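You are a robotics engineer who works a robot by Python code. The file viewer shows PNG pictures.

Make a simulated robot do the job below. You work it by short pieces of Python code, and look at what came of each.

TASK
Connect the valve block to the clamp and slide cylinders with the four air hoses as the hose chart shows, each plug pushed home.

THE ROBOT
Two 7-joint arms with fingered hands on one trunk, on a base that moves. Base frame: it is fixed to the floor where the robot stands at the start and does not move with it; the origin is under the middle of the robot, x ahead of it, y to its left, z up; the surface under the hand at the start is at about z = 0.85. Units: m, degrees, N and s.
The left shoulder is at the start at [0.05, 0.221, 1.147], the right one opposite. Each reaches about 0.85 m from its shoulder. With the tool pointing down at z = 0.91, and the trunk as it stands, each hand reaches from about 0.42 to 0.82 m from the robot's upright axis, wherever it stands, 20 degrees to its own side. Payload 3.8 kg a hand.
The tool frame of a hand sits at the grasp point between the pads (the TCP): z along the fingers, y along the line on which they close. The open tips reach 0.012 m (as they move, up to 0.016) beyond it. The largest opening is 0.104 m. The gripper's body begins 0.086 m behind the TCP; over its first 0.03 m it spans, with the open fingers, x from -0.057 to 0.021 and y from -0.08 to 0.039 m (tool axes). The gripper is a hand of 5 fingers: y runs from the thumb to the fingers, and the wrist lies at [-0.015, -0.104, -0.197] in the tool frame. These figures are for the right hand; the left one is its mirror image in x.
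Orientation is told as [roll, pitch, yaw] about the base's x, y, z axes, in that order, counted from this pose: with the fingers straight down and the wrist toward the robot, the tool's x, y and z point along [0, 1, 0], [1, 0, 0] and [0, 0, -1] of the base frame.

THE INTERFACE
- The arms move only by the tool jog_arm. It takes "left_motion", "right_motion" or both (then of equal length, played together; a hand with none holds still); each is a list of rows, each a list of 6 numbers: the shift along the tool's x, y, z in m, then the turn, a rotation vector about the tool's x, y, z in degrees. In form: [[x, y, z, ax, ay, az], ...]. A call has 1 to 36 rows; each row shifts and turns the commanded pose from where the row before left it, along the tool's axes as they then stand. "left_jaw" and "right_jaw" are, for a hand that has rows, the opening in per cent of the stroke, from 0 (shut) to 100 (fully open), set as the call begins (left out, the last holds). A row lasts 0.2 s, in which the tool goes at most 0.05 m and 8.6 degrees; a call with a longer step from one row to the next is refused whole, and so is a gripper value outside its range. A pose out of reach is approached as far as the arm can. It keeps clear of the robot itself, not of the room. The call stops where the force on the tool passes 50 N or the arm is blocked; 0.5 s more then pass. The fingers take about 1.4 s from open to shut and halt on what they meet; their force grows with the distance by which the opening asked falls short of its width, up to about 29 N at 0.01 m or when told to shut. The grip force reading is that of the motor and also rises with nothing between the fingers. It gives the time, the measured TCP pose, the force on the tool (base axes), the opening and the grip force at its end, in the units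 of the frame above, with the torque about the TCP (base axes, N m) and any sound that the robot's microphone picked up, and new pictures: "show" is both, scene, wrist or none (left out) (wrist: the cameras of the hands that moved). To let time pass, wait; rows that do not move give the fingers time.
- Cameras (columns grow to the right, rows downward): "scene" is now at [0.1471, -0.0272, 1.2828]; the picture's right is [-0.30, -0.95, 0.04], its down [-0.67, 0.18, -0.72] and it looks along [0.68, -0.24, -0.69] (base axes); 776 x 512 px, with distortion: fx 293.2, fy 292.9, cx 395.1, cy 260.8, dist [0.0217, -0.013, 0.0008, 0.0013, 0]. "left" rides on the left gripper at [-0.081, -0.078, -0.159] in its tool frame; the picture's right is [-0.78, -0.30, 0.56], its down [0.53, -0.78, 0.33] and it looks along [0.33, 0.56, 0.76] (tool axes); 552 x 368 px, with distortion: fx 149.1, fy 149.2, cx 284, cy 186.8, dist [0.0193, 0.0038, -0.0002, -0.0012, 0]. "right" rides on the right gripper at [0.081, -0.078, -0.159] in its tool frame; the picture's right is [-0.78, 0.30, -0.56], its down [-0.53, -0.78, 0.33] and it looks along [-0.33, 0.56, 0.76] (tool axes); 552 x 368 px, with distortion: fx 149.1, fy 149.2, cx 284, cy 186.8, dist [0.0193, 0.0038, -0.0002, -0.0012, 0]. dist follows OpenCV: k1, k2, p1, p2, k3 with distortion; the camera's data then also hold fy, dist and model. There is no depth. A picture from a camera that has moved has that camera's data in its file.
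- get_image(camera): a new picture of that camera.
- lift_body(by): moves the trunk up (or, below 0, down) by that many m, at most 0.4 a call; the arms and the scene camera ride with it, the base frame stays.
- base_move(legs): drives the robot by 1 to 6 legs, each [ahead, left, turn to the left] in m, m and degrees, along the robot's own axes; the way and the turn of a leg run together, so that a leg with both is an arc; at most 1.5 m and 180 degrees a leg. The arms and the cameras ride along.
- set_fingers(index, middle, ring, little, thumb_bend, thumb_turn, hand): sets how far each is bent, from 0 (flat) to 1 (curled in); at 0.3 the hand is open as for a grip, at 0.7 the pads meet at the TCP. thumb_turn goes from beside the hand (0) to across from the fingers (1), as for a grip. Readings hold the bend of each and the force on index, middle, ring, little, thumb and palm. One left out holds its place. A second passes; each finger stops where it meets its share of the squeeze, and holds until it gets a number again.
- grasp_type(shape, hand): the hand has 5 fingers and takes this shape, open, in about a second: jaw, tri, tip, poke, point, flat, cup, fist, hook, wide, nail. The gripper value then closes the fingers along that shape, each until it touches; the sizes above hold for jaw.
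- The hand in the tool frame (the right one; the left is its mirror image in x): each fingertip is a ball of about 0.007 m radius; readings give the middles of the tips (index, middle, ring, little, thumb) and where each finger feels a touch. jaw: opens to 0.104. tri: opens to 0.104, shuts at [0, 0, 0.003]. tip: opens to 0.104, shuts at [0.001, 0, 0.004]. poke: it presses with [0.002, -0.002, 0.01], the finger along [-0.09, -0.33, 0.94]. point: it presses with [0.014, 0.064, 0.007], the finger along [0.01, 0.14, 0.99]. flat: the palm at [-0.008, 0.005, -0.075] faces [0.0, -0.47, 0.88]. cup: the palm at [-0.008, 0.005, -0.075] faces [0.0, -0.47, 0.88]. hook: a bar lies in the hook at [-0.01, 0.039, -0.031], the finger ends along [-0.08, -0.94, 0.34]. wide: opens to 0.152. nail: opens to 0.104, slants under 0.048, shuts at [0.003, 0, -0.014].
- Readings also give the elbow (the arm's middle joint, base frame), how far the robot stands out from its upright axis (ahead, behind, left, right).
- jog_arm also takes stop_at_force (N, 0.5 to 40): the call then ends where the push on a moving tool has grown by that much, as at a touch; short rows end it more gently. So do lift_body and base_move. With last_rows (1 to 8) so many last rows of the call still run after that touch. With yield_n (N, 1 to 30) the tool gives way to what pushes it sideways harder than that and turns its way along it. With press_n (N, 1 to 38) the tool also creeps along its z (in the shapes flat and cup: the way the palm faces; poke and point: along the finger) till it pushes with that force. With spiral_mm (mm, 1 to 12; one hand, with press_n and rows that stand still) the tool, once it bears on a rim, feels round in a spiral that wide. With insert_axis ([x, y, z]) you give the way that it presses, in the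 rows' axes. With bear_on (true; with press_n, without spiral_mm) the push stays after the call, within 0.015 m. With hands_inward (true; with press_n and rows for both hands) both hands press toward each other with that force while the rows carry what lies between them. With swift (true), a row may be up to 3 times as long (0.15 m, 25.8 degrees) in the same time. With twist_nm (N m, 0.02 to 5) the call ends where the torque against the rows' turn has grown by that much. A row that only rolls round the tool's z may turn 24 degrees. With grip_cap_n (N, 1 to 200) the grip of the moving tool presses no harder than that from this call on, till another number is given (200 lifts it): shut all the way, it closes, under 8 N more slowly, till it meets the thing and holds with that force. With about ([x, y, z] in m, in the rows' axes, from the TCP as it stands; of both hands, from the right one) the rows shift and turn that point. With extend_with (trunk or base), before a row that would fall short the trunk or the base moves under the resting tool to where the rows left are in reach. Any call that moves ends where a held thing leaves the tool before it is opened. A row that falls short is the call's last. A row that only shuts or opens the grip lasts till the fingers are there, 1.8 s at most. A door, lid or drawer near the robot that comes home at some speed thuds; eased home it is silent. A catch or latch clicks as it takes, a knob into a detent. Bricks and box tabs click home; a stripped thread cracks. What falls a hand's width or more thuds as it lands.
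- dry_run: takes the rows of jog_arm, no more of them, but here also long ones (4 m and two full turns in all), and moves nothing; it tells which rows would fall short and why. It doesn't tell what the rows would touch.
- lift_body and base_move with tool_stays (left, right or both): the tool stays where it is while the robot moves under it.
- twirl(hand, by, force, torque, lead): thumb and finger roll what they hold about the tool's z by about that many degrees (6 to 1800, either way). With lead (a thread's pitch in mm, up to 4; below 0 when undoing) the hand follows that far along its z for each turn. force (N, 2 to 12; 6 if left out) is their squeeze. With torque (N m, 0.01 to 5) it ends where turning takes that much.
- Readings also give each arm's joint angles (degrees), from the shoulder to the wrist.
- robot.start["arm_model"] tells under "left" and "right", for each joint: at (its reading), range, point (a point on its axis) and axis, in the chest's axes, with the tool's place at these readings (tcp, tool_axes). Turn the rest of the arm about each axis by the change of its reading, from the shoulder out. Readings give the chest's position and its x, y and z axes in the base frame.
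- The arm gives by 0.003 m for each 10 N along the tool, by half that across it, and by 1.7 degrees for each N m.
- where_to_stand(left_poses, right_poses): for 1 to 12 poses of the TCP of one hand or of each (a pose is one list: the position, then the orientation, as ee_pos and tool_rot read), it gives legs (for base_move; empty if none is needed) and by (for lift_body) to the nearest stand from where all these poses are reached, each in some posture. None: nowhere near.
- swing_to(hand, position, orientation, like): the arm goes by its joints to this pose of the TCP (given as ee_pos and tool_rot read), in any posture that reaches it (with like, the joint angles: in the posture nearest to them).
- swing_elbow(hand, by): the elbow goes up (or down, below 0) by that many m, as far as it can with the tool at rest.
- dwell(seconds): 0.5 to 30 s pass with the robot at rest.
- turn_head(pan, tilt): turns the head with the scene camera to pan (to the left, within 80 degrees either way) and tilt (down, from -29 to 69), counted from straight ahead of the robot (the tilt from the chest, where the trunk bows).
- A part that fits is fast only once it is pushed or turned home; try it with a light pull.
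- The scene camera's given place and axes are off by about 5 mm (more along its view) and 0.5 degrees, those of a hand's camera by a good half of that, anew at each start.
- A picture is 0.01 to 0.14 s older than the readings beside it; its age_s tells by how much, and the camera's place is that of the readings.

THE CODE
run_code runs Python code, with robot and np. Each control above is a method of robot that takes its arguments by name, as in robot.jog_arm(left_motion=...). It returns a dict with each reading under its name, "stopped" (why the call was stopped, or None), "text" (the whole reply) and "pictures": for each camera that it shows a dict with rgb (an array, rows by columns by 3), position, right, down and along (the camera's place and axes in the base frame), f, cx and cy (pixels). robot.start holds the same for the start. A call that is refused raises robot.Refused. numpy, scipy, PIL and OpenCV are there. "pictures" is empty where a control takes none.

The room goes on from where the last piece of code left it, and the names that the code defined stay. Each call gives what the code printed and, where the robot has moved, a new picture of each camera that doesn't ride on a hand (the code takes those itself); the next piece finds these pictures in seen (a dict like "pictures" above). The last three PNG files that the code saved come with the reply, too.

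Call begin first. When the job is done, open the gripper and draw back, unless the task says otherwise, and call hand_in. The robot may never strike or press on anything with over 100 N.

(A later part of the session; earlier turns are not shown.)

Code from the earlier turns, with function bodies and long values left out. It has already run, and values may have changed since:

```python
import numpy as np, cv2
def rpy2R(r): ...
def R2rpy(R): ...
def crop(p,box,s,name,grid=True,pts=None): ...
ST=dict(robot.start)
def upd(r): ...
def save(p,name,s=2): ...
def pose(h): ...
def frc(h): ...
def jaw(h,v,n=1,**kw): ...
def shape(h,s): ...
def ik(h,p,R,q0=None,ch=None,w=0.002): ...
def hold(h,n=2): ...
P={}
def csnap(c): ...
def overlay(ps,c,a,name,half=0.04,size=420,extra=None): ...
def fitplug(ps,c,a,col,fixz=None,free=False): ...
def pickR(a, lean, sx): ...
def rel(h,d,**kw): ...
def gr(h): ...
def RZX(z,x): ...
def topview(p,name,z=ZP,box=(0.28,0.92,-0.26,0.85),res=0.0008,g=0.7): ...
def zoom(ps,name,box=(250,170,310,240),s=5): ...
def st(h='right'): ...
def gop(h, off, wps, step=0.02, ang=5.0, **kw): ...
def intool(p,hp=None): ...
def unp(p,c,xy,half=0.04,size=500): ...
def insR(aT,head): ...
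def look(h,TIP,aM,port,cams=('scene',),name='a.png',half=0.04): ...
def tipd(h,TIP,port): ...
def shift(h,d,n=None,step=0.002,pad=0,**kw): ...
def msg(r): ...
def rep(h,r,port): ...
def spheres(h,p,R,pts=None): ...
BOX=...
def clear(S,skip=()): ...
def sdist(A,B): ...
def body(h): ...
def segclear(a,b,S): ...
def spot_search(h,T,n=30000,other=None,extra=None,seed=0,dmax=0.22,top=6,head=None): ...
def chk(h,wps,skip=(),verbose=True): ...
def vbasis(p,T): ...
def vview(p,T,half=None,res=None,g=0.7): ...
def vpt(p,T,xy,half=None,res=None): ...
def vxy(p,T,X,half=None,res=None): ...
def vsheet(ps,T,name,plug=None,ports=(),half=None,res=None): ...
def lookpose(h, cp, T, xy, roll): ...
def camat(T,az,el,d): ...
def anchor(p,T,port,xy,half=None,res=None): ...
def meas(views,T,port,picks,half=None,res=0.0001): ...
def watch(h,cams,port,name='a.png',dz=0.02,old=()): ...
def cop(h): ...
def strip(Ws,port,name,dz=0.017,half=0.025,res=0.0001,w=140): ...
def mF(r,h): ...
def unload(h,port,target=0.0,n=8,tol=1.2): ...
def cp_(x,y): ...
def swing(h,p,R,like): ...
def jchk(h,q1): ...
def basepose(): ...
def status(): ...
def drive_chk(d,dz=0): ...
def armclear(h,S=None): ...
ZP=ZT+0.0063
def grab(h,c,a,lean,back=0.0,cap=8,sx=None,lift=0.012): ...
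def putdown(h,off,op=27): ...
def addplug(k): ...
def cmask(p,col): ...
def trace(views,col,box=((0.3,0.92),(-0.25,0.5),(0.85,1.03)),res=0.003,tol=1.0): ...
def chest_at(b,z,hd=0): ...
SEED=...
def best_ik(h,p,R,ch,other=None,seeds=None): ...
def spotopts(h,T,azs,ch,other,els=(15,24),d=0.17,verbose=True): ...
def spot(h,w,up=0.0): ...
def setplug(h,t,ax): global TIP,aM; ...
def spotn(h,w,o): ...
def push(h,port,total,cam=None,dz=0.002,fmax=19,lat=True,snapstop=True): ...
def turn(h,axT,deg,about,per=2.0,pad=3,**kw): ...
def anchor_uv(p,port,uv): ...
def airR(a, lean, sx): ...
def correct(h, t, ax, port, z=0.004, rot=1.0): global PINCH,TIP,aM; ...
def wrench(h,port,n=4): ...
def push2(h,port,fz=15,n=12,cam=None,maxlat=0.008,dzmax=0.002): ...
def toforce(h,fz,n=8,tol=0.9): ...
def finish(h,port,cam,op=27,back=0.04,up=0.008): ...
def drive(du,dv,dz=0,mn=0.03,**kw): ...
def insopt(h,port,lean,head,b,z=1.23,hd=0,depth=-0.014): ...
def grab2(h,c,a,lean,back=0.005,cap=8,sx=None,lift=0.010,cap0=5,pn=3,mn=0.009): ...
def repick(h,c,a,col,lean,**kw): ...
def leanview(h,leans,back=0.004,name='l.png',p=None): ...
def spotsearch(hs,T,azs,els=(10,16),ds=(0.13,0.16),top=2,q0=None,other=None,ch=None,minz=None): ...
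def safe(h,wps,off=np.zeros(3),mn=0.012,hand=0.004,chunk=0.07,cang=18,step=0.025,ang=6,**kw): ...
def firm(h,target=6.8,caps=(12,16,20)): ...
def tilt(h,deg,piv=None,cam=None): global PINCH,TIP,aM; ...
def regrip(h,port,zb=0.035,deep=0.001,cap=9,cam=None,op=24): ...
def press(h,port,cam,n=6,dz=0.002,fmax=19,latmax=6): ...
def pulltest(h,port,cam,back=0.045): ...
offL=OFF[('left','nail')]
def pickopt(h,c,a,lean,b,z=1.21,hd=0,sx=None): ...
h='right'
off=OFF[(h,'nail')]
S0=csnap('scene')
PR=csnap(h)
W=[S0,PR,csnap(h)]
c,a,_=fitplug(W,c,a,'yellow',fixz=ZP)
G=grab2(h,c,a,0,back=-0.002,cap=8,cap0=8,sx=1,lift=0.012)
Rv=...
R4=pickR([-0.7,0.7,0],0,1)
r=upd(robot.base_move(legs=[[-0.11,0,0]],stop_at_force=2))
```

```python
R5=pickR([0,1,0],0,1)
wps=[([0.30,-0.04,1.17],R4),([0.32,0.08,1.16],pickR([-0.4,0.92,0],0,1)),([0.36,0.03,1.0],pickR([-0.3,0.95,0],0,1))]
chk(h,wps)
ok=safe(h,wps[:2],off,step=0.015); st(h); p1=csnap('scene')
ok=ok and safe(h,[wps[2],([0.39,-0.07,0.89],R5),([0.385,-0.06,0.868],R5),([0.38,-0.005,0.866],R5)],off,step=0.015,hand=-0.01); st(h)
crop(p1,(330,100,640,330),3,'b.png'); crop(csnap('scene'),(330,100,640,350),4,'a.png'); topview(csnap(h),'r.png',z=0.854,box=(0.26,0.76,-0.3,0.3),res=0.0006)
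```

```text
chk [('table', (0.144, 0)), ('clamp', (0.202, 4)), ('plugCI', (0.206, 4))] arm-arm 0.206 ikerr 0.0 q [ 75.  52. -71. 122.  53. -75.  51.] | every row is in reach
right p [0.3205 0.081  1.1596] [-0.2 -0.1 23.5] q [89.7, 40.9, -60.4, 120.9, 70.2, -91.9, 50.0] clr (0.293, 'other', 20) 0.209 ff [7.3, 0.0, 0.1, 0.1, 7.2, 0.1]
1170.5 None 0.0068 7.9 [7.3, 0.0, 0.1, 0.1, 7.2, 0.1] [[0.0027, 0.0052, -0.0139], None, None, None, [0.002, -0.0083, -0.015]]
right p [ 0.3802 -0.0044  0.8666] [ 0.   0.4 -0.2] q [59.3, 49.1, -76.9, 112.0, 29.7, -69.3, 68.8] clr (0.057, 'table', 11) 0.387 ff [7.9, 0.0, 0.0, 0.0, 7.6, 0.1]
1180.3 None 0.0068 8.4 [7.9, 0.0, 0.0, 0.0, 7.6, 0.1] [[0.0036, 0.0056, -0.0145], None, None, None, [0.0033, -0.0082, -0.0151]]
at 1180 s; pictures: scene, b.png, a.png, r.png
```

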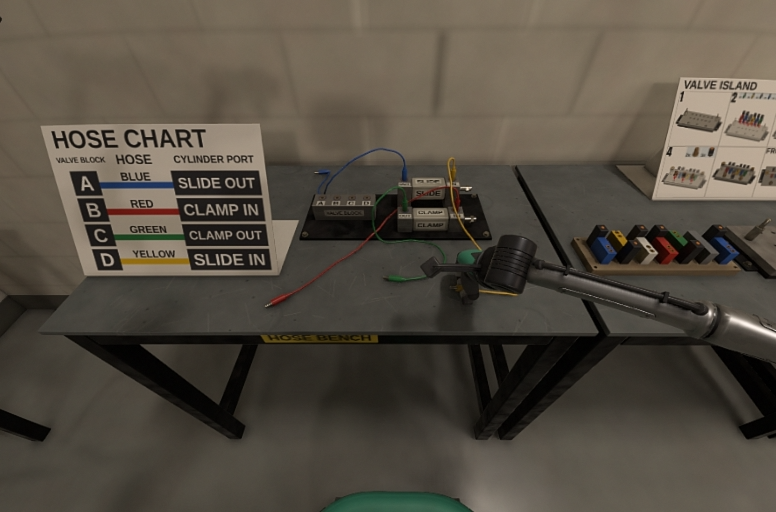

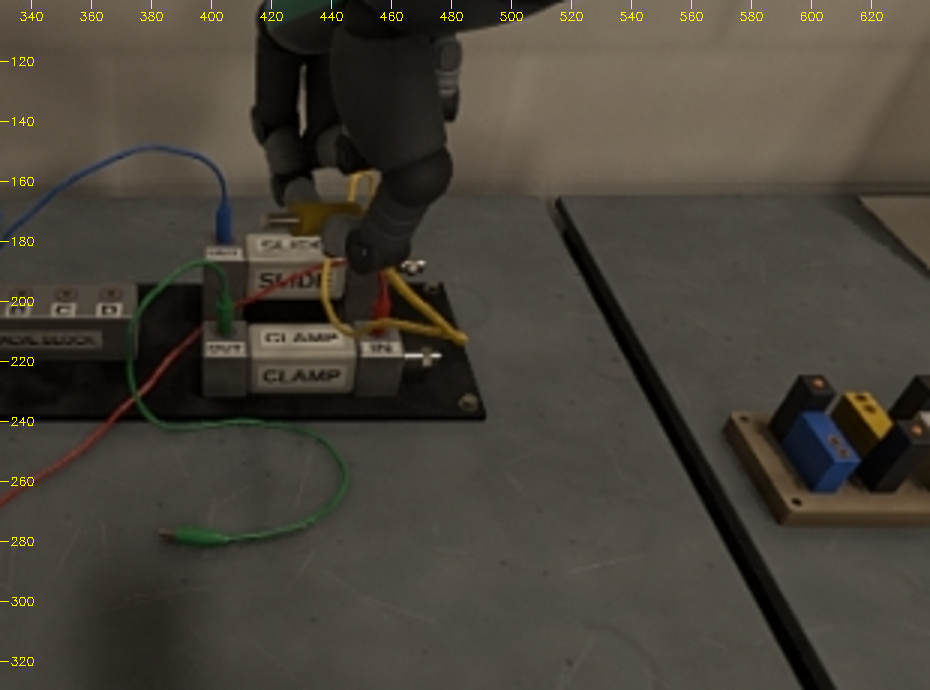

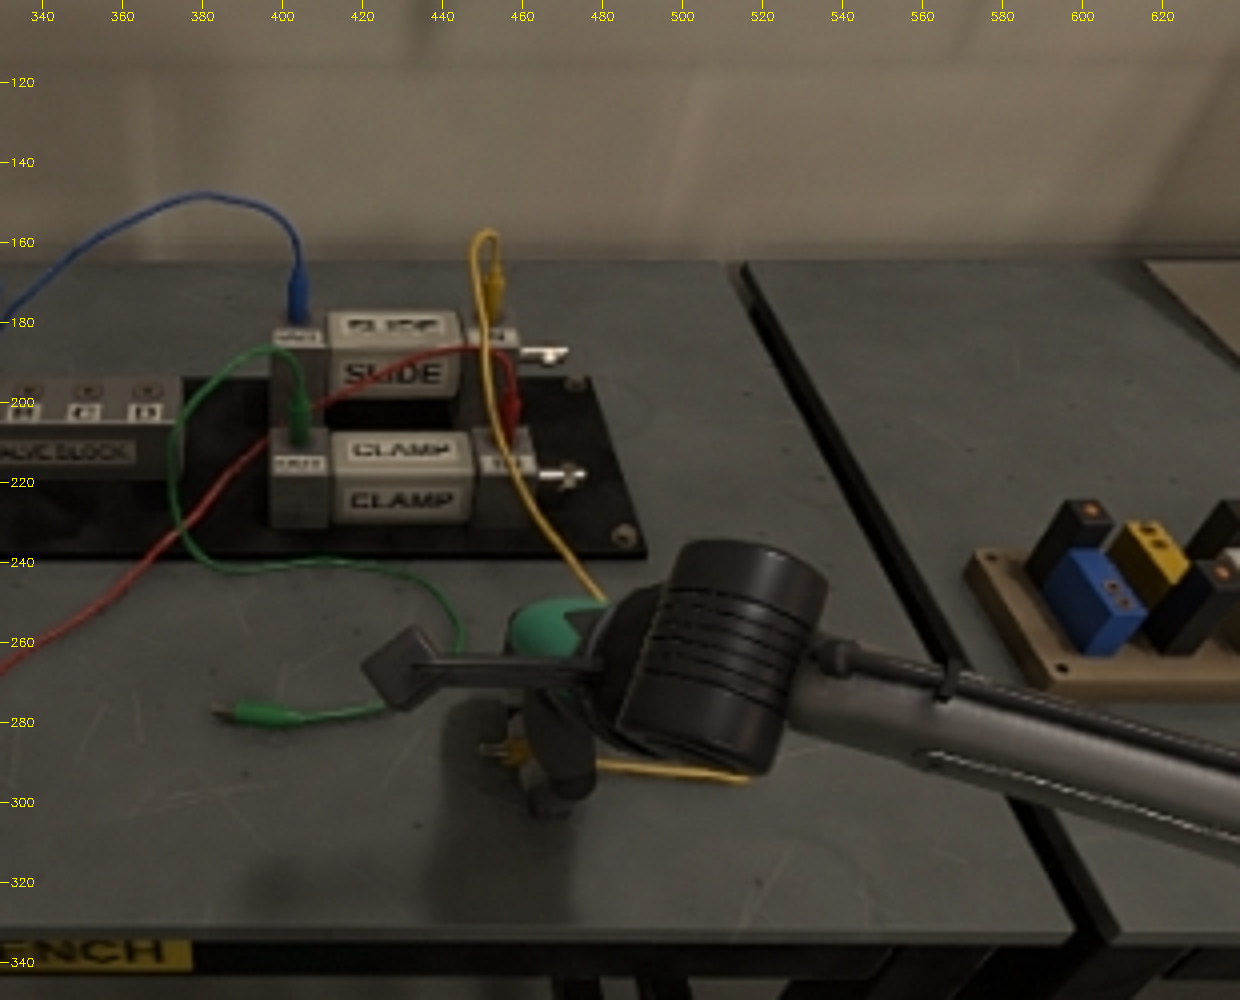

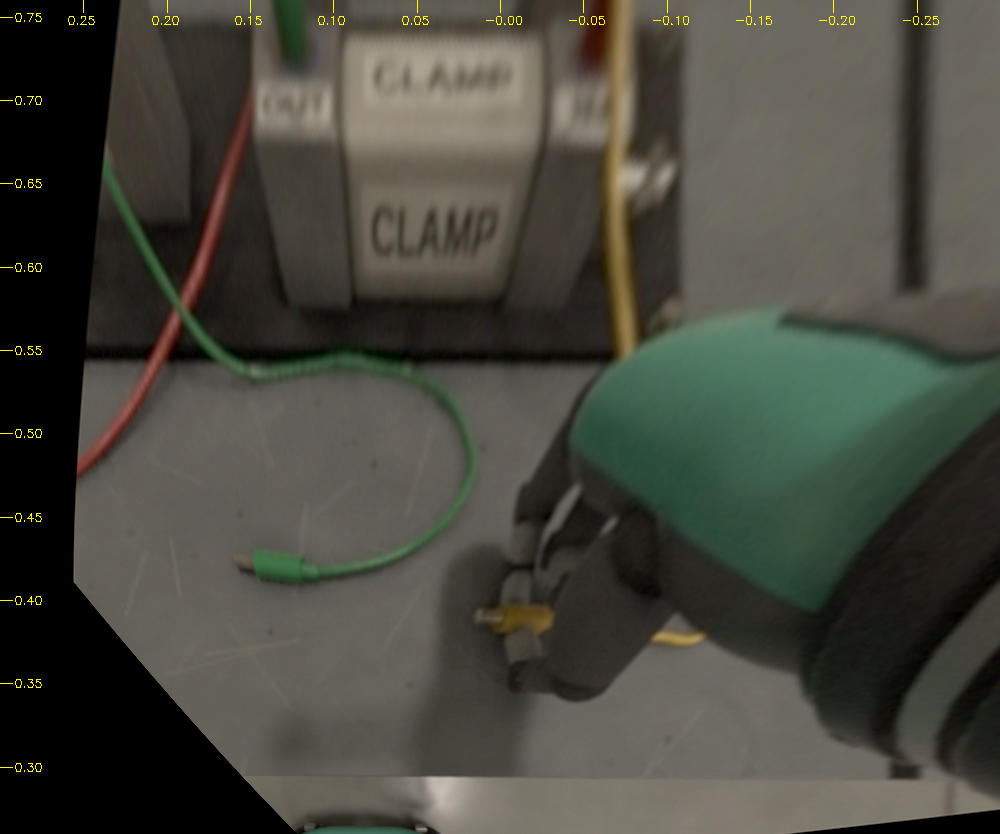

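```python
putdown(h,off,op=24)
ok=safe(h,[([0.40,-0.12,0.97],R5)],off); hold(h,3); PR=csnap(h)
ok=safe(h,[([0.36,-0.20,1.10],rpy2R([10,-15,5]))],off); hold(h,3)
S0=csnap('scene'); topview(S0,'t.png',box=(0.26,0.76,-0.3,0.3),res=0.0006); topview(PR,'r.png',z=0.854,box=(0.28,0.56,-0.22,0.1),res=0.0004)
```

```text
right p [ 0.4    -0.1212  0.9704] [ 0.  -0.1 -0.1] q [66.5, 67.4, -67.4, 115.3, 50.9, -65.9, 51.1] clr (0.142, 'other', 11) 0.422 ff [0.1, 0.1, 0.0, 0.0, 0.1, 0.0]
right p [ 0.3606 -0.2006  1.0996] [ 10.  -14.8   4.9] q [68.1, 97.1, -58.1, 123.3, 81.7, -41.7, 29.9] clr (0.215, 'other', 11) 0.49 ff [0.1, 0.0, 0.0, 0.0, 0.0, 0.0]
at 1192 s; pictures: scene, t.png, r.png
```

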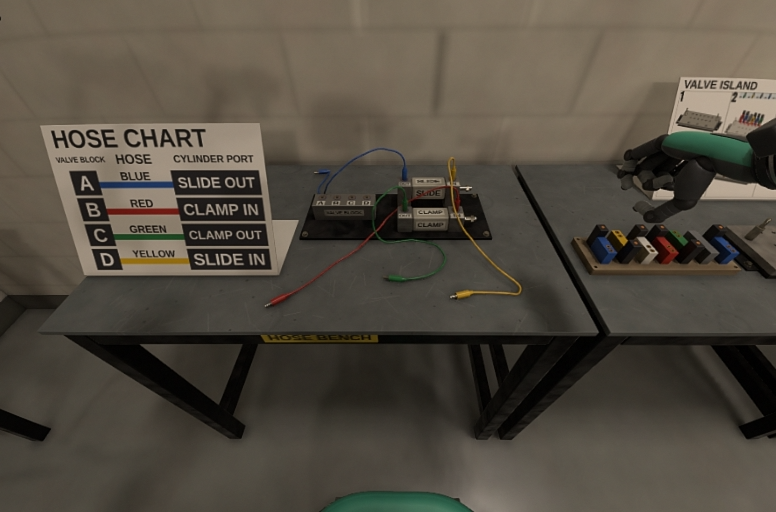

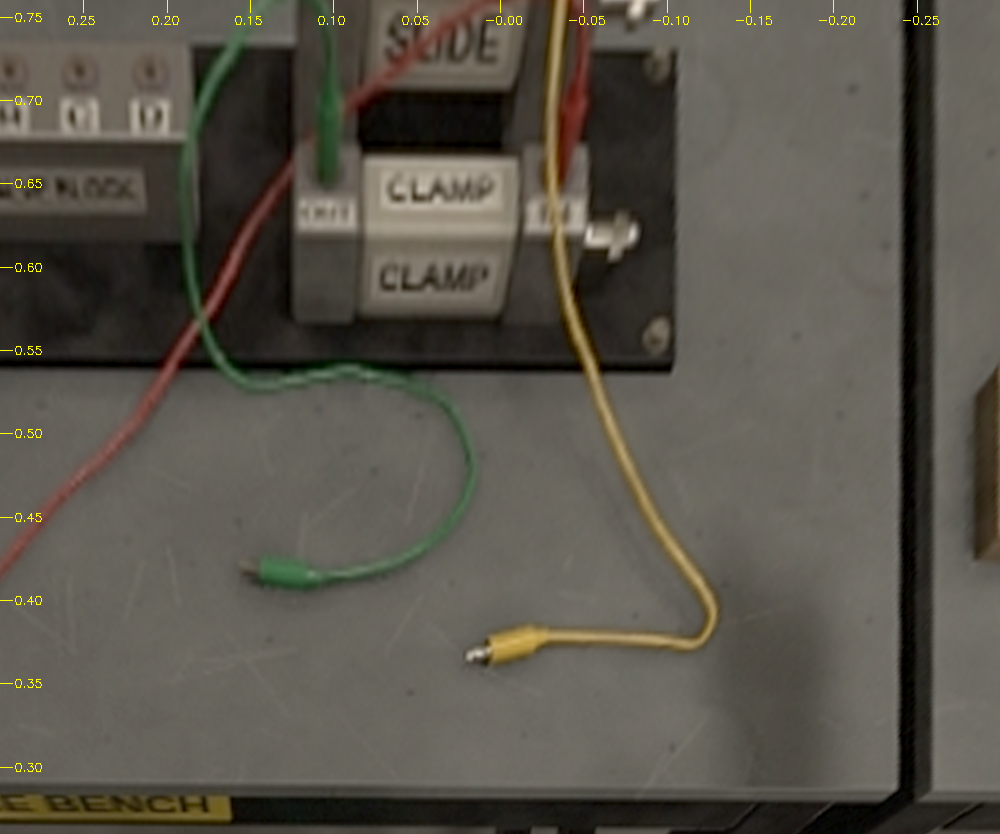

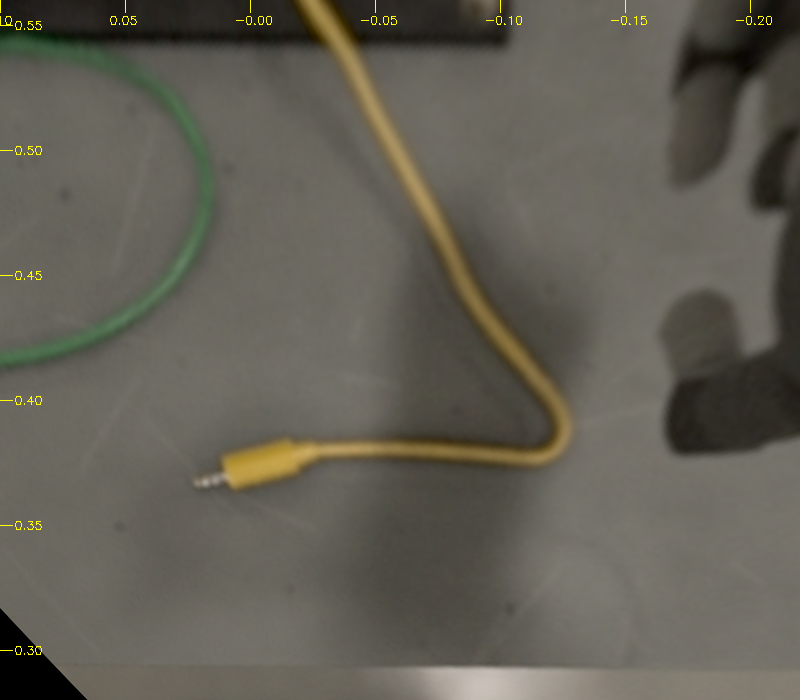

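```python
SEED['left']=[[30,30,-40,100,-10,-70,120],[20,-5,-45,95,-45,-95,20],[25,25,-25,95,30,-10,-40]]
c,a,_=fitplug([S0,PR],np.array([0.374,-0.006,ZP]),[-0.25,0.97,0],'yellow',fixz=ZP); print(c,a)
def ikq(h,p,R,seed,b,z=1.21,hd=0):
    q,e1,e2,pts=ik(h,p,R,seed,chest_at(b,z,hd)); S=spheres(h,p,R,pts)
    return (np.round(q).astype(int).tolist(),round(float(e1),4),list(clear(S[11:]).items())[0])
Rp=pickR(a,37,1); pp=c-Rp@offL
_,hc,pD,RD=insopt('left',P['D'],33,-30,(0,0),1.21,depth=-0.005)
for b,hd in [((0,-0.05),0),((0,-0.12),0),((-0.05,-0.05),0),((0,0.0),-15),((0,0.05),-20),((0.02,-0.05),-10)]:
    print(b,hd,'pick',ikq('left',pp,Rp,SEED['left'][1],b,1.21,hd),'ins',ikq('left',pD,RD,SEED['left'][0],b,1.21,hd))
```

```text
[ 0.374  -0.0057  0.8563] [-0.2276  0.9738  0.    ]
(0, -0.05) 0 pick ([11, -7, -48, 101, -54, -111, 28], 0.0, ('table', (0.044, 0))) ins ([29, 37, -32, 96, -5, -52, 124], 0.0, ('valve', (0.026, 0)))
(0, -0.12) 0 pick ([7, 2, -42, 112, -51, -107, 24], 0.0, ('table', (0.044, 0))) ins ([27, 45, -28, 93, 3, -44, 122], 0.0, ('valve', (0.026, 0)))
(-0.05, -0.05) 0 pick ([18, -10, -43, 93, -51, -107, 28], 0.0, ('table', (0.044, 0))) ins ([38, 32, -34, 82, -4, -47, 121], 0.0, ('valve', (0.026, 0)))
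(0, 0.0) -15 pick ([7, -10, -39, 103, -61, -114, 31], 0.0, ('table', (0.044, 0))) ins ([10, 47, -17, 109, -9, -60, 134], 0.0, ('valve', (0.026, 0)))
(0, 0.05) -20 pick ([9, -16, -36, 96, -65, -114, 33], 0.0, ('table', (0.044, 0))) ins ([8, 45, -16, 112, -13, -66, 137], 0.0, ('valve', (0.026, 0)))
(0.02, -0.05) -10 pick ([4, -3, -43, 111, -58, -114, 29], 0.0, ('table', (0.044, 0))) ins ([9, 49, -17, 109, -6, -55, 132], 0.0, ('valve', (0.026, 0)))
at 1192 s; pictures: none, as the robot has not moved
```

```python
b=basepose()[0]
drive(0.0,-0.08-b[1],0,mn=0.04)
b=basepose()[0]; drive(0.0-b[0],0,0,mn=0.04)
h='left'; off=offL; shape(h,'nail'); jaw(h,26)
wps=[([0.42,0.10,1.12],rpy2R([5,-10,-20])),([0.39,0.02,1.0],pickR(a,15,1)),(c+[0,0,0.045],pickR(a,36,1))]
chk(h,wps)
```

```text
None 
base (array([-0.115 , -0.0792]), -0.8000000000000007) chest [-0.1189 -0.0765  1.2098] [-0.282, 0.175]
left [0.2711 0.1724 1.3152] [ 15. -25. -40.] [58.5, 72.1, 5.2, 128.1, 93.3, -85.5, 8.3] [('table', (0.355, 20)), ('chart', (0.408, 0)), ('foot', (0.457, 20))]
right [ 0.3641 -0.408   1.086 ] [ 10. -15.   5.] [68.1, 97.0, -58.1, 123.3, 81.6, -41.7, 30.0] [('other', (0.157, 0)), ('table', (0.23, 0)), ('sign2', (0.297, 8))]
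arm-arm 0.489
None 
base (array([ 0.0027, -0.0759]), -0.7000000000000028) chest [-0.0036 -0.0782  1.21  ] [-0.282, 0.175]
left [0.3859 0.1714 1.3172] [ 15. -25. -40.] [58.5, 72.1, 5.2, 128.1, 93.3, -85.5, 8.3] [('table', (0.294, 20)), ('chart', (0.335, 0)), ('foot', (0.372, 20))]
right [ 0.4793 -0.4089  1.0871] [ 10. -15.   5.] [68.1, 97.0, -58.1, 123.3, 81.6, -41.7, 30.0] [('other', (0.156, 0)), ('sign2', (0.201, 8)), ('table', (0.231, 0))]
arm-arm 0.49
chk [('table', (0.043, 0)), ('other', (0.091, 15)), ('plate', (0.122, 4))] arm-arm 0.208 ikerr 0.0 q [  94.   12. -113.  111.   58. -114.  102.] | every row is in reach
at 1199 s; pictures: scene
```

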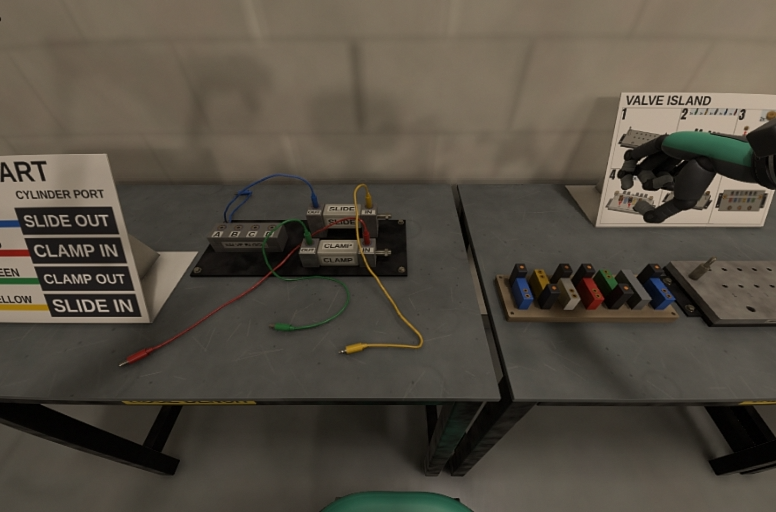

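```python
S0=csnap('scene')
ok=safe(h,[([0.42,0.10,1.08],rpy2R([0,-10,-20])),([0.40,0.04,0.97],rpy2R([0,0,-10]))],off)
print(ST['left_elbow']); r=upd(robot.swing_elbow(hand=h,by=-0.15)); print(ST['left_joint angles'],ST['left_elbow'],armclear(h))
wps=[([0.38,0.01,0.94],pickR(a,20,1)),(c+[0,0,0.045],pickR(a,36,1))]
chk(h,wps+[(c+[0,0,0.0],pickR(a,37,1))])
```

```text
left p [0.3992 0.0391 0.9709] [-0.   0.2 -9.8] q [32.0, 47.5, -39.0, 138.9, 31.0, -92.4, 50.1] clr (0.149, 'table', 20) 0.303 ff [0.0, 0.0, 0.0, 0.1, 0.1, 0.0]
[0.3173, 0.2164, 1.029]
[10.1, 10.7, -17.2, 138.9, 5.4, -104.4, 14.2] [0.1792, 0.1188, 0.9232] (0.13, 'table', 20)
chk [('table', (-0.002, 0)), ('other', (0.074, 15)), ('plate', (0.105, 4))] arm-arm 0.211 ikerr 0.0 q [   8.   -7.  -45.  106.  -57. -109.   24.] | every row is in reach
at 1207 s; pictures: scene
```

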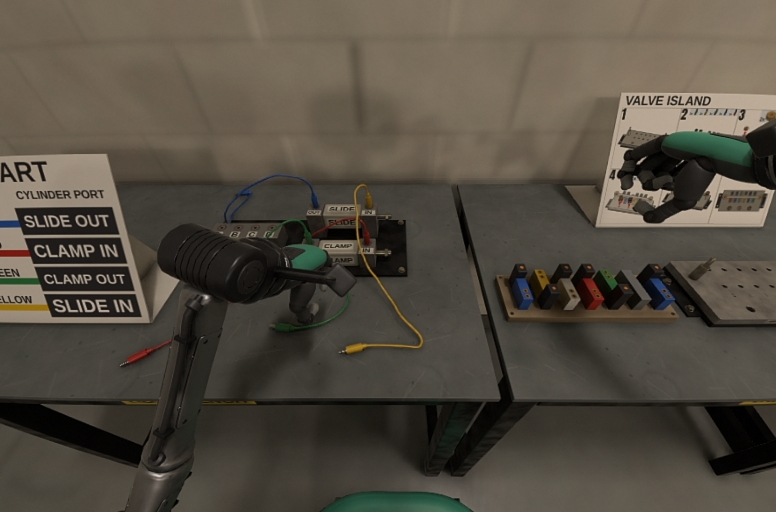

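```python
ok=safe(h,wps,off); hold(h)
W=[S0,csnap('left')]
c,a,_=fitplug(W,c,a,'yellow',fixz=ZP); print(c,a); overlay(W,c,a,'o.png'); save(W[1],'l.png',2)
tgt=P['D']; T=tgt+[0,0,0.02]
BOX['archB']=([0.68,0.10,0.95],[0.72,0.24,1.025])
BOX['archG']=([0.56,0.10,0.92],[0.61,0.17,0.975])
BOX['archR']=([0.585,-0.025,0.92],[0.62,0.05,0.965])
BOX['archY']=([0.58,-0.03,0.95],[0.70,0.12,1.02])
b=basepose()[0]
_,hc,pD,RD=insopt('left',tgt,31,-30,b,1.21,depth=0.005)
q,e1,e2,pts=ik('left',pD,RD,SEED['left'][0]); SL=spheres('left',pD,RD,pts)
SP=spotsearch('right',T,(-140,-125,-105,-90),els=(12,20),ds=(0.19,0.25),q0=np.array([40,15,-30,100,20,-45,-50.]),other=SL)
```

```text
left p [ 0.3758 -0.0061  0.9014] [35.7  0.  13.3] q [11.6, -3.9, -46.1, 112.5, -53.8, -115.4, 21.0] clr (0.089, 'table', 11) 0.226 ff [0.0, 0.1, 0.0, 0.0, 0.0, 0.1]
[ 0.3744 -0.005   0.8563] [-0.1998  0.9798  0.    ]
 az -140 clr 0.039 ('archY', 20, 0.25, (-1.1, -0.8), -30) [0.6317 0.0759 1.1116] [-89. -22.  83.] [ 29. -22. -30.  84. -26. -14. -53.]
 az -140 clr 0.037 ('archY', 20, 0.25, (-0.6, -0.9), -30) [0.6479 0.0585 1.0826] [-82. -10.  71.] [ 42. -13. -45.  79. -38. -39. -26.]
 az -125 clr 0.043 ('archY', 20, 0.25, (-0.6, -0.9), -30) [0.6852 0.0636 1.0826] [-82. -10.  86.] [ 47.  -9. -38.  73.  -3. -23. -56.]
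 az -125 clr 0.037 ('archY', 20, 0.25, (-0.2, -0.9), -45) [0.6803 0.0776 1.0823] [-92.   9.  82.] [ 51.  -9. -47.  71. -16. -31. -56.]
at 1211 s; pictures: scene, o.png, l.png
```

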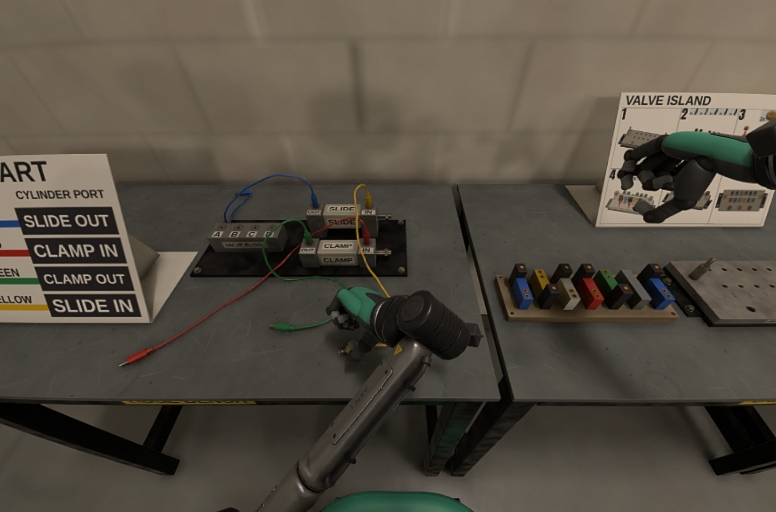

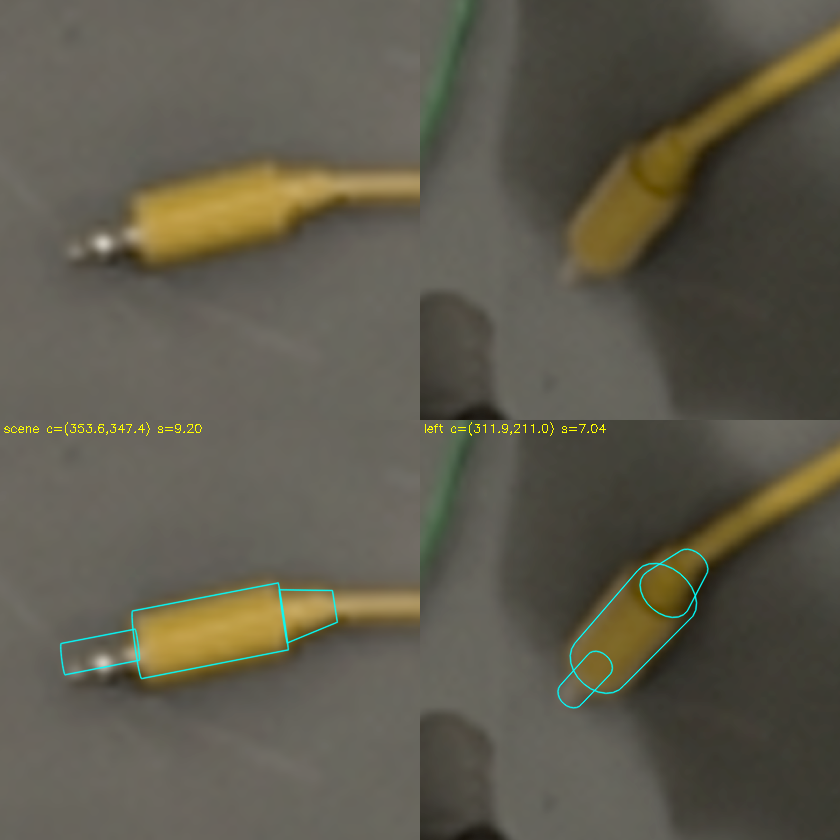

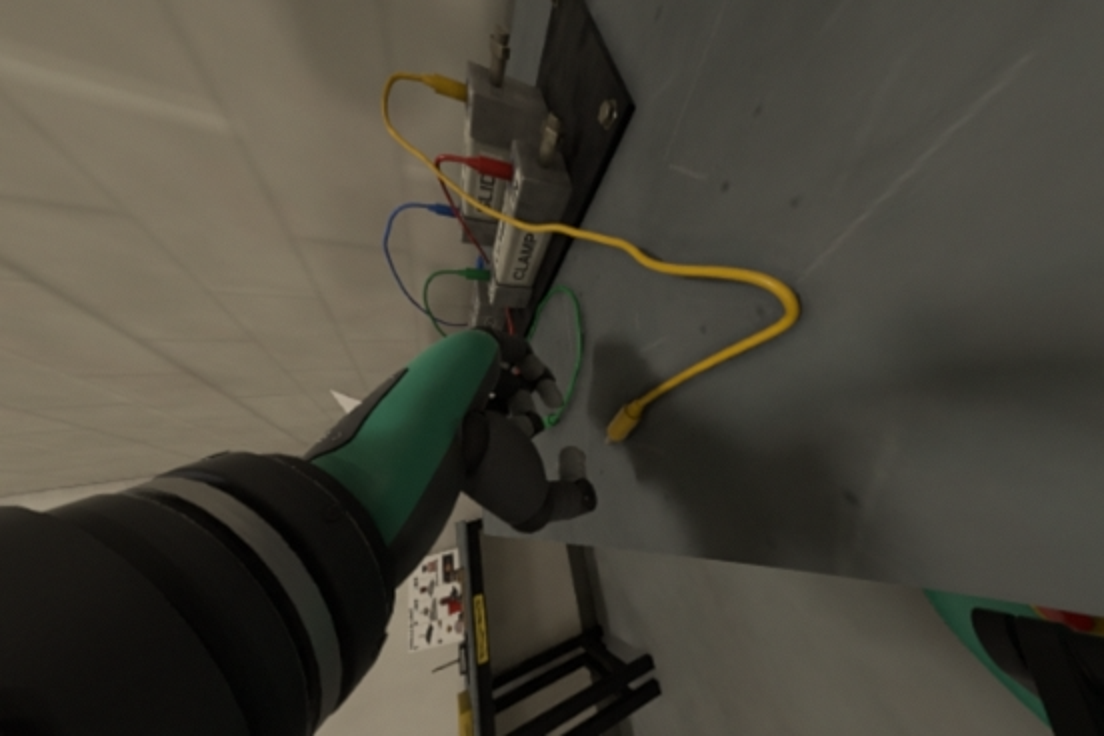

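```python
wS=lookpose('right',camat(T,-128,21,0.23),T,(-0.5,-0.9),-35); print(wS[0],R2rpy(wS[1]))
wr=[([0.56,-0.25,1.20],rpy2R([-25,-15,40])),(wS[0]+[-0.01,-0.10,0.13],wS[1])]
chk('right',wr); chk('right',wr+[wS])
```

```text
[0.6882 0.0857 1.0792] [-84.9675  -4.155   83.0126]
chk [('archY', (0.119, 15)), ('archR', (0.168, 15)), ('other', (0.175, 0))] arm-arm 0.1 ikerr 0.0 q [ 90.  22. -80.  90.   9. -38. -10.] | every row is in reach
chk [('archY', (0.041, 12)), ('archB', (0.042, 0)), ('archR', (0.06, 15))] arm-arm 0.016 ikerr 0.0 q [ 75.   1. -80.  67. -18. -33.   3.] | every row is in reach
at 1211 s; pictures: scene
```

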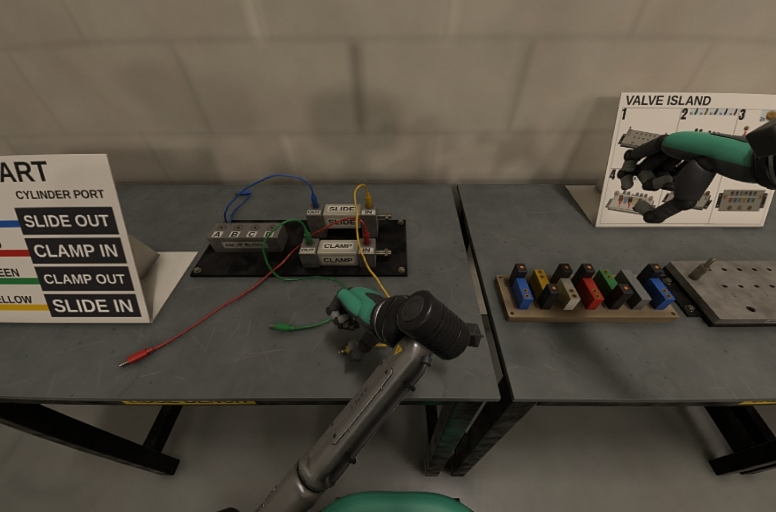

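```python
ok=safe('right',wr,mn=0.03)
G=grab2(h,c,a,37,back=0.006,cap=8,cap0=8,mn=0.009)
if G is not None:
    Ws=firm(h); leanview(h,(26,32,38,44),back=0.006)
```

```text
right p [ 0.6786 -0.0161  1.2089] [-85.   -4.3  83. ] q [87.7, 21.9, -77.3, 90.3, 9.0, -37.8, -11.9] clr (0.119, 'archY', 15) 0.119 ff [0.0, 0.0, 0.0, 0.0, 0.1, 0.1]
left p [ 0.3759 -0.0096  0.8803] [37.1  0.2 11.7] q [11.9, -2.0, -48.0, 109.8, -51.5, -114.4, 23.9] clr (0.067, 'table', 11) 0.134 ff [0.1, 0.0, 0.0, 0.1, 0.1, 0.0]
err [  0.3  -0.1 -10.3]
touch z [0.8576 0.8583] True [0.6, 0.1, 0.0, 0.1, 0.0, 0.0]
1224.5 None 0.0279 0.1 [2.8, 0.1, 0.1, 0.0, 0.5, 0.1] [[-0.0056, 0.0174, -0.0075], None, None, None, [-0.0081, -0.0164, -0.0078]]
[0.8574 0.8578] [1.2731 0.3991 2.6   ]
1226.6 None 0.0103 8.1 [7.4, 0.0, 0.0, 0.1, 6.6, 0.1] [[-0.0023, 0.005, -0.0093], None, None, None, [-0.0016, -0.007, -0.0113]]
[0.8579 0.8596] [0.8062 0.0092 2.5   ]
1227.9 None 0.0083 3.6 [2.6, 0.1, 0.1, 0.1, 2.5, 0.0] [[-0.0037, 0.0054, -0.0138], None, None, None, [-0.0035, -0.0077, -0.0135]]
1228.9 None 0.0084 3.7 [2.5, 0.1, 0.0, 0.1, 2.3, 0.1] [[-0.0041, 0.0049, -0.0129], None, None, None, [-0.0031, -0.008, -0.0131]]
12 1229.5 None 0.0087 5.6 [4.2, 0.1, 0.0, 0.0, 4.0, 0.0] [[-0.002, 0.0041, -0.0117], None, None, None, [-0.0015, -0.0087, -0.0116]]
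16 1230.2 None 0.0074 7.7 [6.3, 0.0, 0.0, 0.0, 6.2, 0.0] [[-0.0026, 0.0049, -0.0114], None, None, None, [-0.0025, -0.008, -0.0109]]
at 1230 s; pictures: scene, g.png, l.png
```

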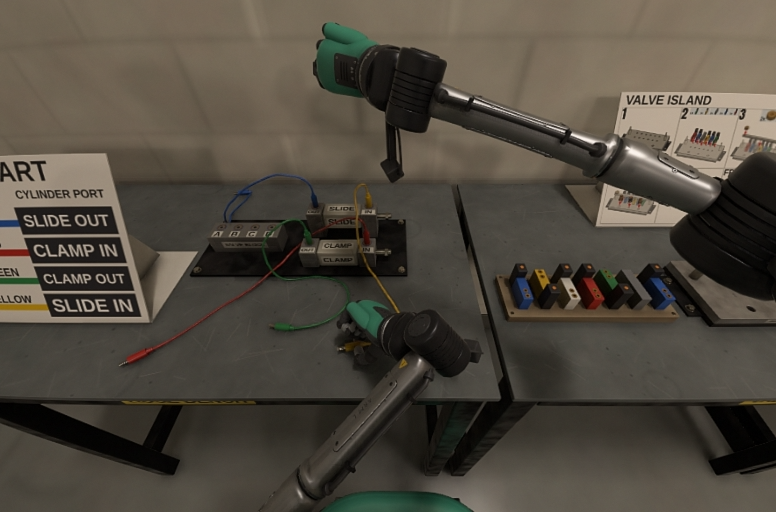

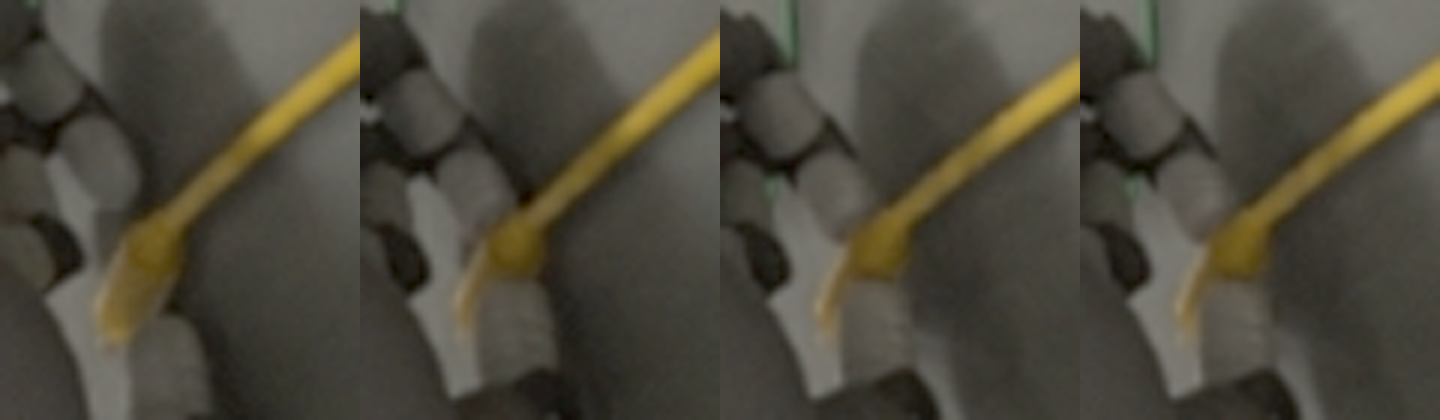

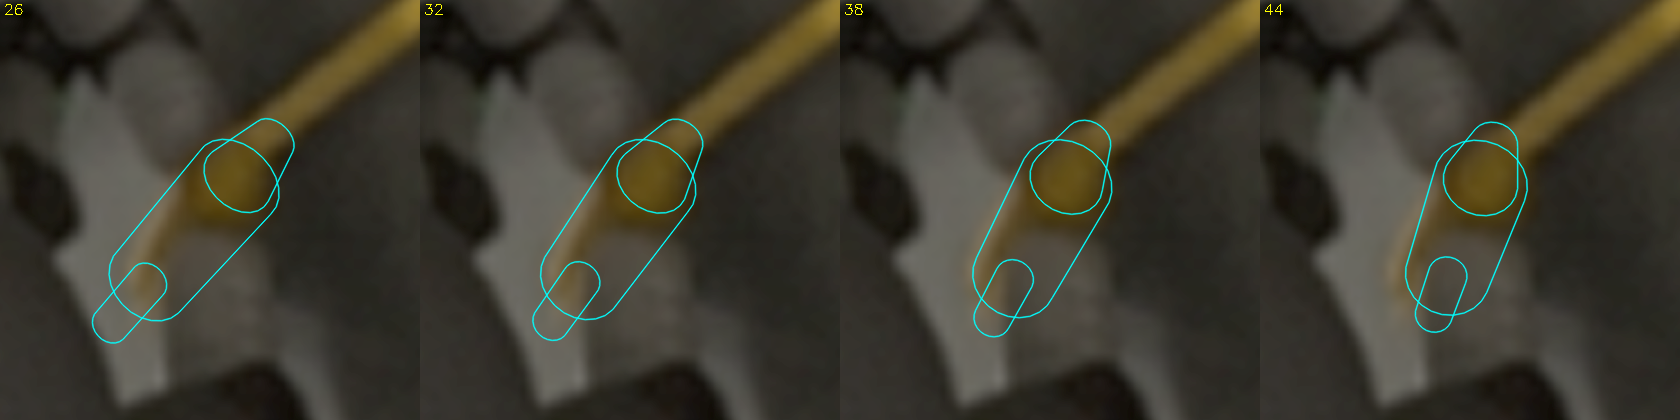

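```python
ARCH={k:BOX.pop(k) for k in list(BOX) if k.startswith('arch')}
l=np.radians(33); aM=np.array([np.cos(l),0,np.sin(l)]); PINCH=off+[-0.0017,0,0.003]; TIP=np.array([0.0235,-0.002,0.0045])
a1=np.array([-0.15,0.85,-0.5]); a1/=np.linalg.norm(a1)
RD=insR(aM,-30)
wps=[([0.39,0.03,0.93],airR(a1,35,1)),([0.46,0.13,1.08],insR(aM,-75)),([0.60,0.21,1.08],insR(aM,-42)),(tgt+[0,0,0.014]+RD@(PINCH-TIP),RD)]
ok=safe(h,wps,PINCH,chunk=0.1,cang=25,step=0.03,ang=7); st(h); hold(h,1)
W=watch(h,['left'],tgt,dz=0.022); save(W[0],'l.png',2)
```

```text
left p [0.6483 0.2034 0.9495] [-56.7   0.1  60. ] q [18.6, 13.2, -0.8, 98.7, -4.2, -50.4, 87.2] clr (0.041, 'valve', 11) 0.163 ff [5.7, 0.0, 0.1, 0.0, 5.8, 0.0]
1242.4 None 0.0073 7.1 [5.7, 0.0, 0.1, 0.0, 5.8, 0.0] [[-0.003, 0.0058, -0.0127], None, None, None, [-0.0012, -0.0069, -0.0113]]
model tip-port [-1.2  0.7 12.9] axis [-0.0054  0.0011 -1.    ]
at 1243 s; pictures: scene, a.png, l.png
```

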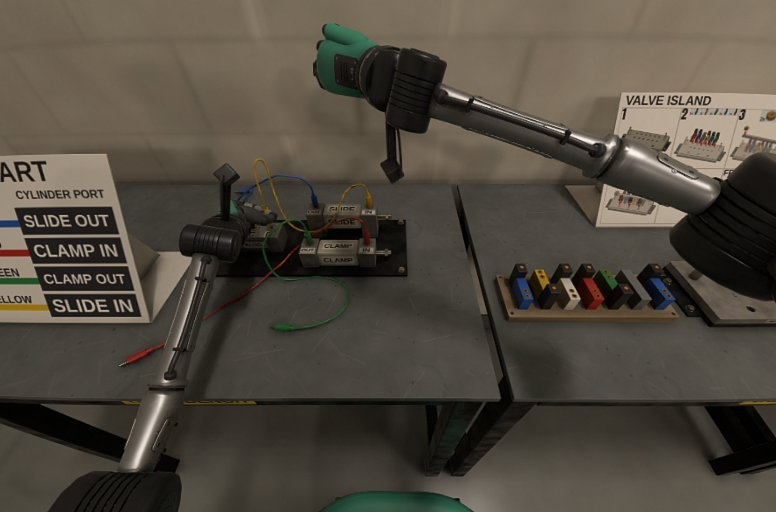

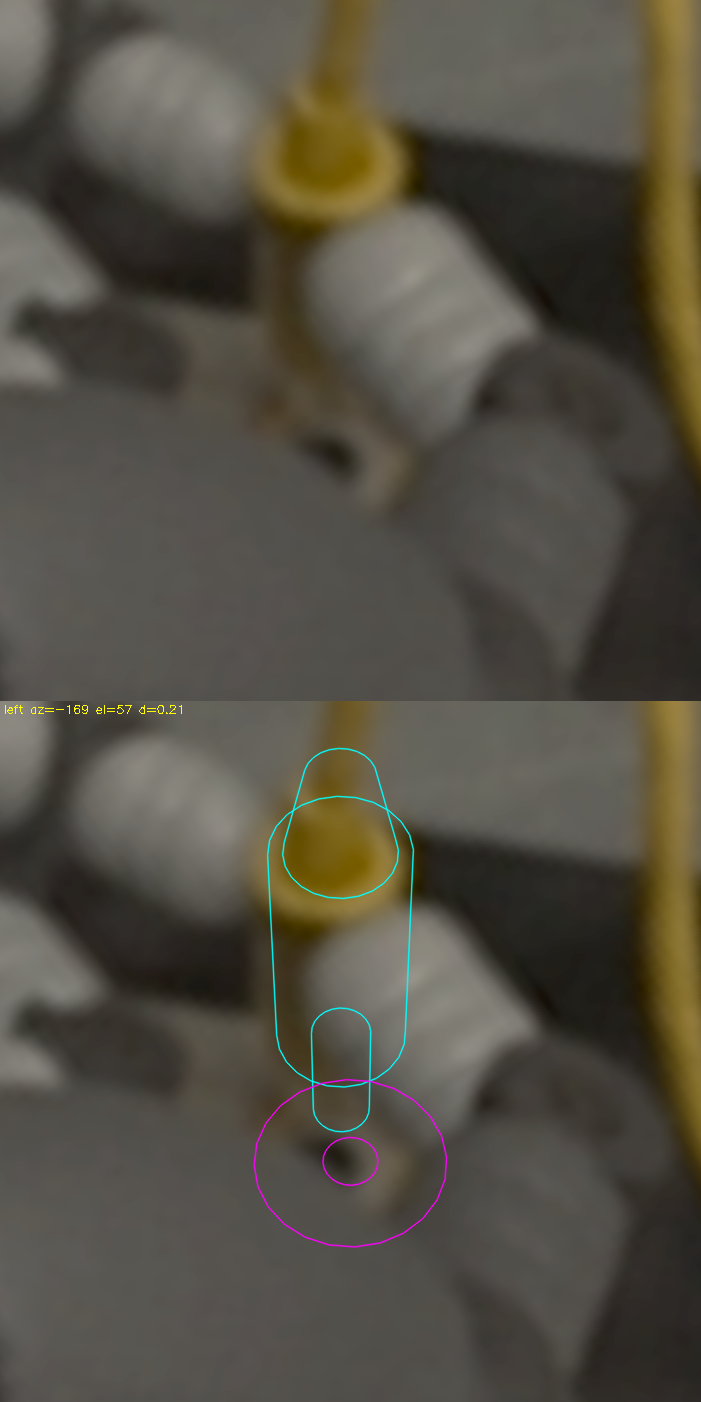

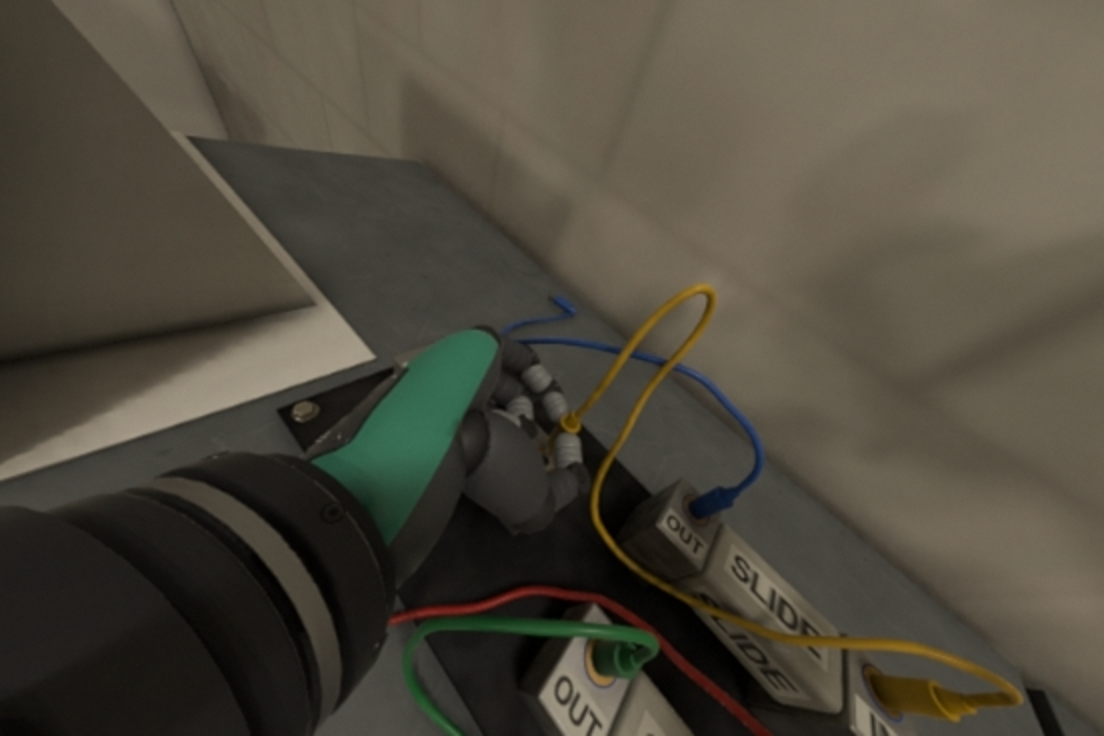

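```python
BOX.update(ARCH); BOX['archY']=([0.62,-0.03,0.95],[0.70,0.12,1.01]); BOX['archY2']=([0.62,0.15,0.95],[0.68,0.21,1.09])
wS=lookpose('right',camat(T,-130,19,0.22),T,(-0.5,-0.9),-38); print(wS[0],R2rpy(wS[1]))
cc=chk('right',[wS])
if cc[0]>0.008:
    ok=safe('right',[wS],mn=0.006,hand=0.0,chunk=0.1); hold('right',1)
    W=watch(h,['right','left'],tgt,dz=0.022); st(h)
```

```text
[0.6829 0.0929 1.0785] [-88.4262  -4.3776  82.2964]
chk [('archY2', (-0.003, 5)), ('archB', (0.04, 0)), ('archY', (0.049, 9))] arm-arm 0.028 ikerr 0.0 q [ 71.  -1. -78.  67. -27. -35.   4.] | every row is in reach
at 1245 s; pictures: scene
```

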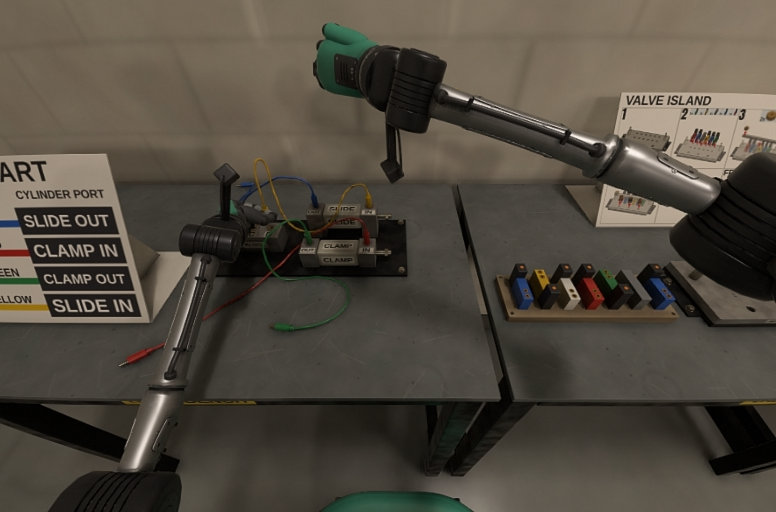

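```python
best=None
for az,el,d,xy,roll in [(-127,19,0.23,(-0.5,-0.9),-25),(-127,19,0.235,(-0.7,-0.9),-25),(-122,20,0.23,(-0.4,-0.95),-25),(-127,20,0.22,(-0.3,-1.0),-20)]:
    w=lookpose('right',camat(T,az,el,d),T,xy,roll); print(w[0],end=' '); cc=chk('right',[w])
    if cc[1] and (best is None or cc[0]>best[0]): best=(cc[0],w)
if best[0]>0.008:
    wS=best[1]; ok=safe('right',[wS],mn=0.006,hand=0.0,chunk=0.1); hold('right',1)
    W=watch(h,['right','left'],tgt,dz=0.022); st(h)
```

```text
[0.6985 0.0653 1.058 ] chk [('archY2', (0.025, 5)), ('archB', (0.028, 1)), ('archY', (0.03, 3))] arm-arm 0.064 ikerr 0.0 q [ 70.   2. -75.  67. -17. -33.   5.] | every row is in reach
[0.6903 0.0639 1.0731] chk [('archY2', (0.031, 5)), ('archY', (0.04, 3)), ('archB', (0.046, 1))] arm-arm 0.064 ikerr 0.0 q [ 65.   4. -69.  71. -27. -28.  10.] | every row is in reach
[0.7153 0.0654 1.053 ] chk [('archB', (0.022, 1)), ('archY2', (0.025, 5)), ('archY', (0.028, 3))] arm-arm 0.076 ikerr 0.0 q [ 74.   1. -77.  61.  -8. -28.  -1.] | every row is in reach
[0.7143 0.0525 1.0322] chk [('archB', (0.007, 4)), ('archY', (0.011, 3)), ('archY2', (0.03, 5))] arm-arm 0.077 ikerr 0.0 q [ 75.  -2. -79.  58.  -5. -39.   1.] | every row is in reach
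right p [0.6897 0.0646 1.0719] [-80.1 -16.9  83.2] q [64.6, 4.0, -68.3, 71.2, -27.8, -27.7, 10.1] clr (0.048, 'archY2', 11) 0.063 ff [0.1, 0.0, 0.1, 0.1, 0.0, 0.0]
model tip-port [-0.4  0.6 13.8] axis [-0.0054  0.0011 -1.    ]
1252.9 None 0.0073 7.0 [5.7, 0.1, 0.0, 0.1, 5.6, 0.0] [[-0.0034, 0.0054, -0.0125], None, None, None, [-0.0019, -0.0069, -0.0111]]
at 1253 s; pictures: scene, a.png
```

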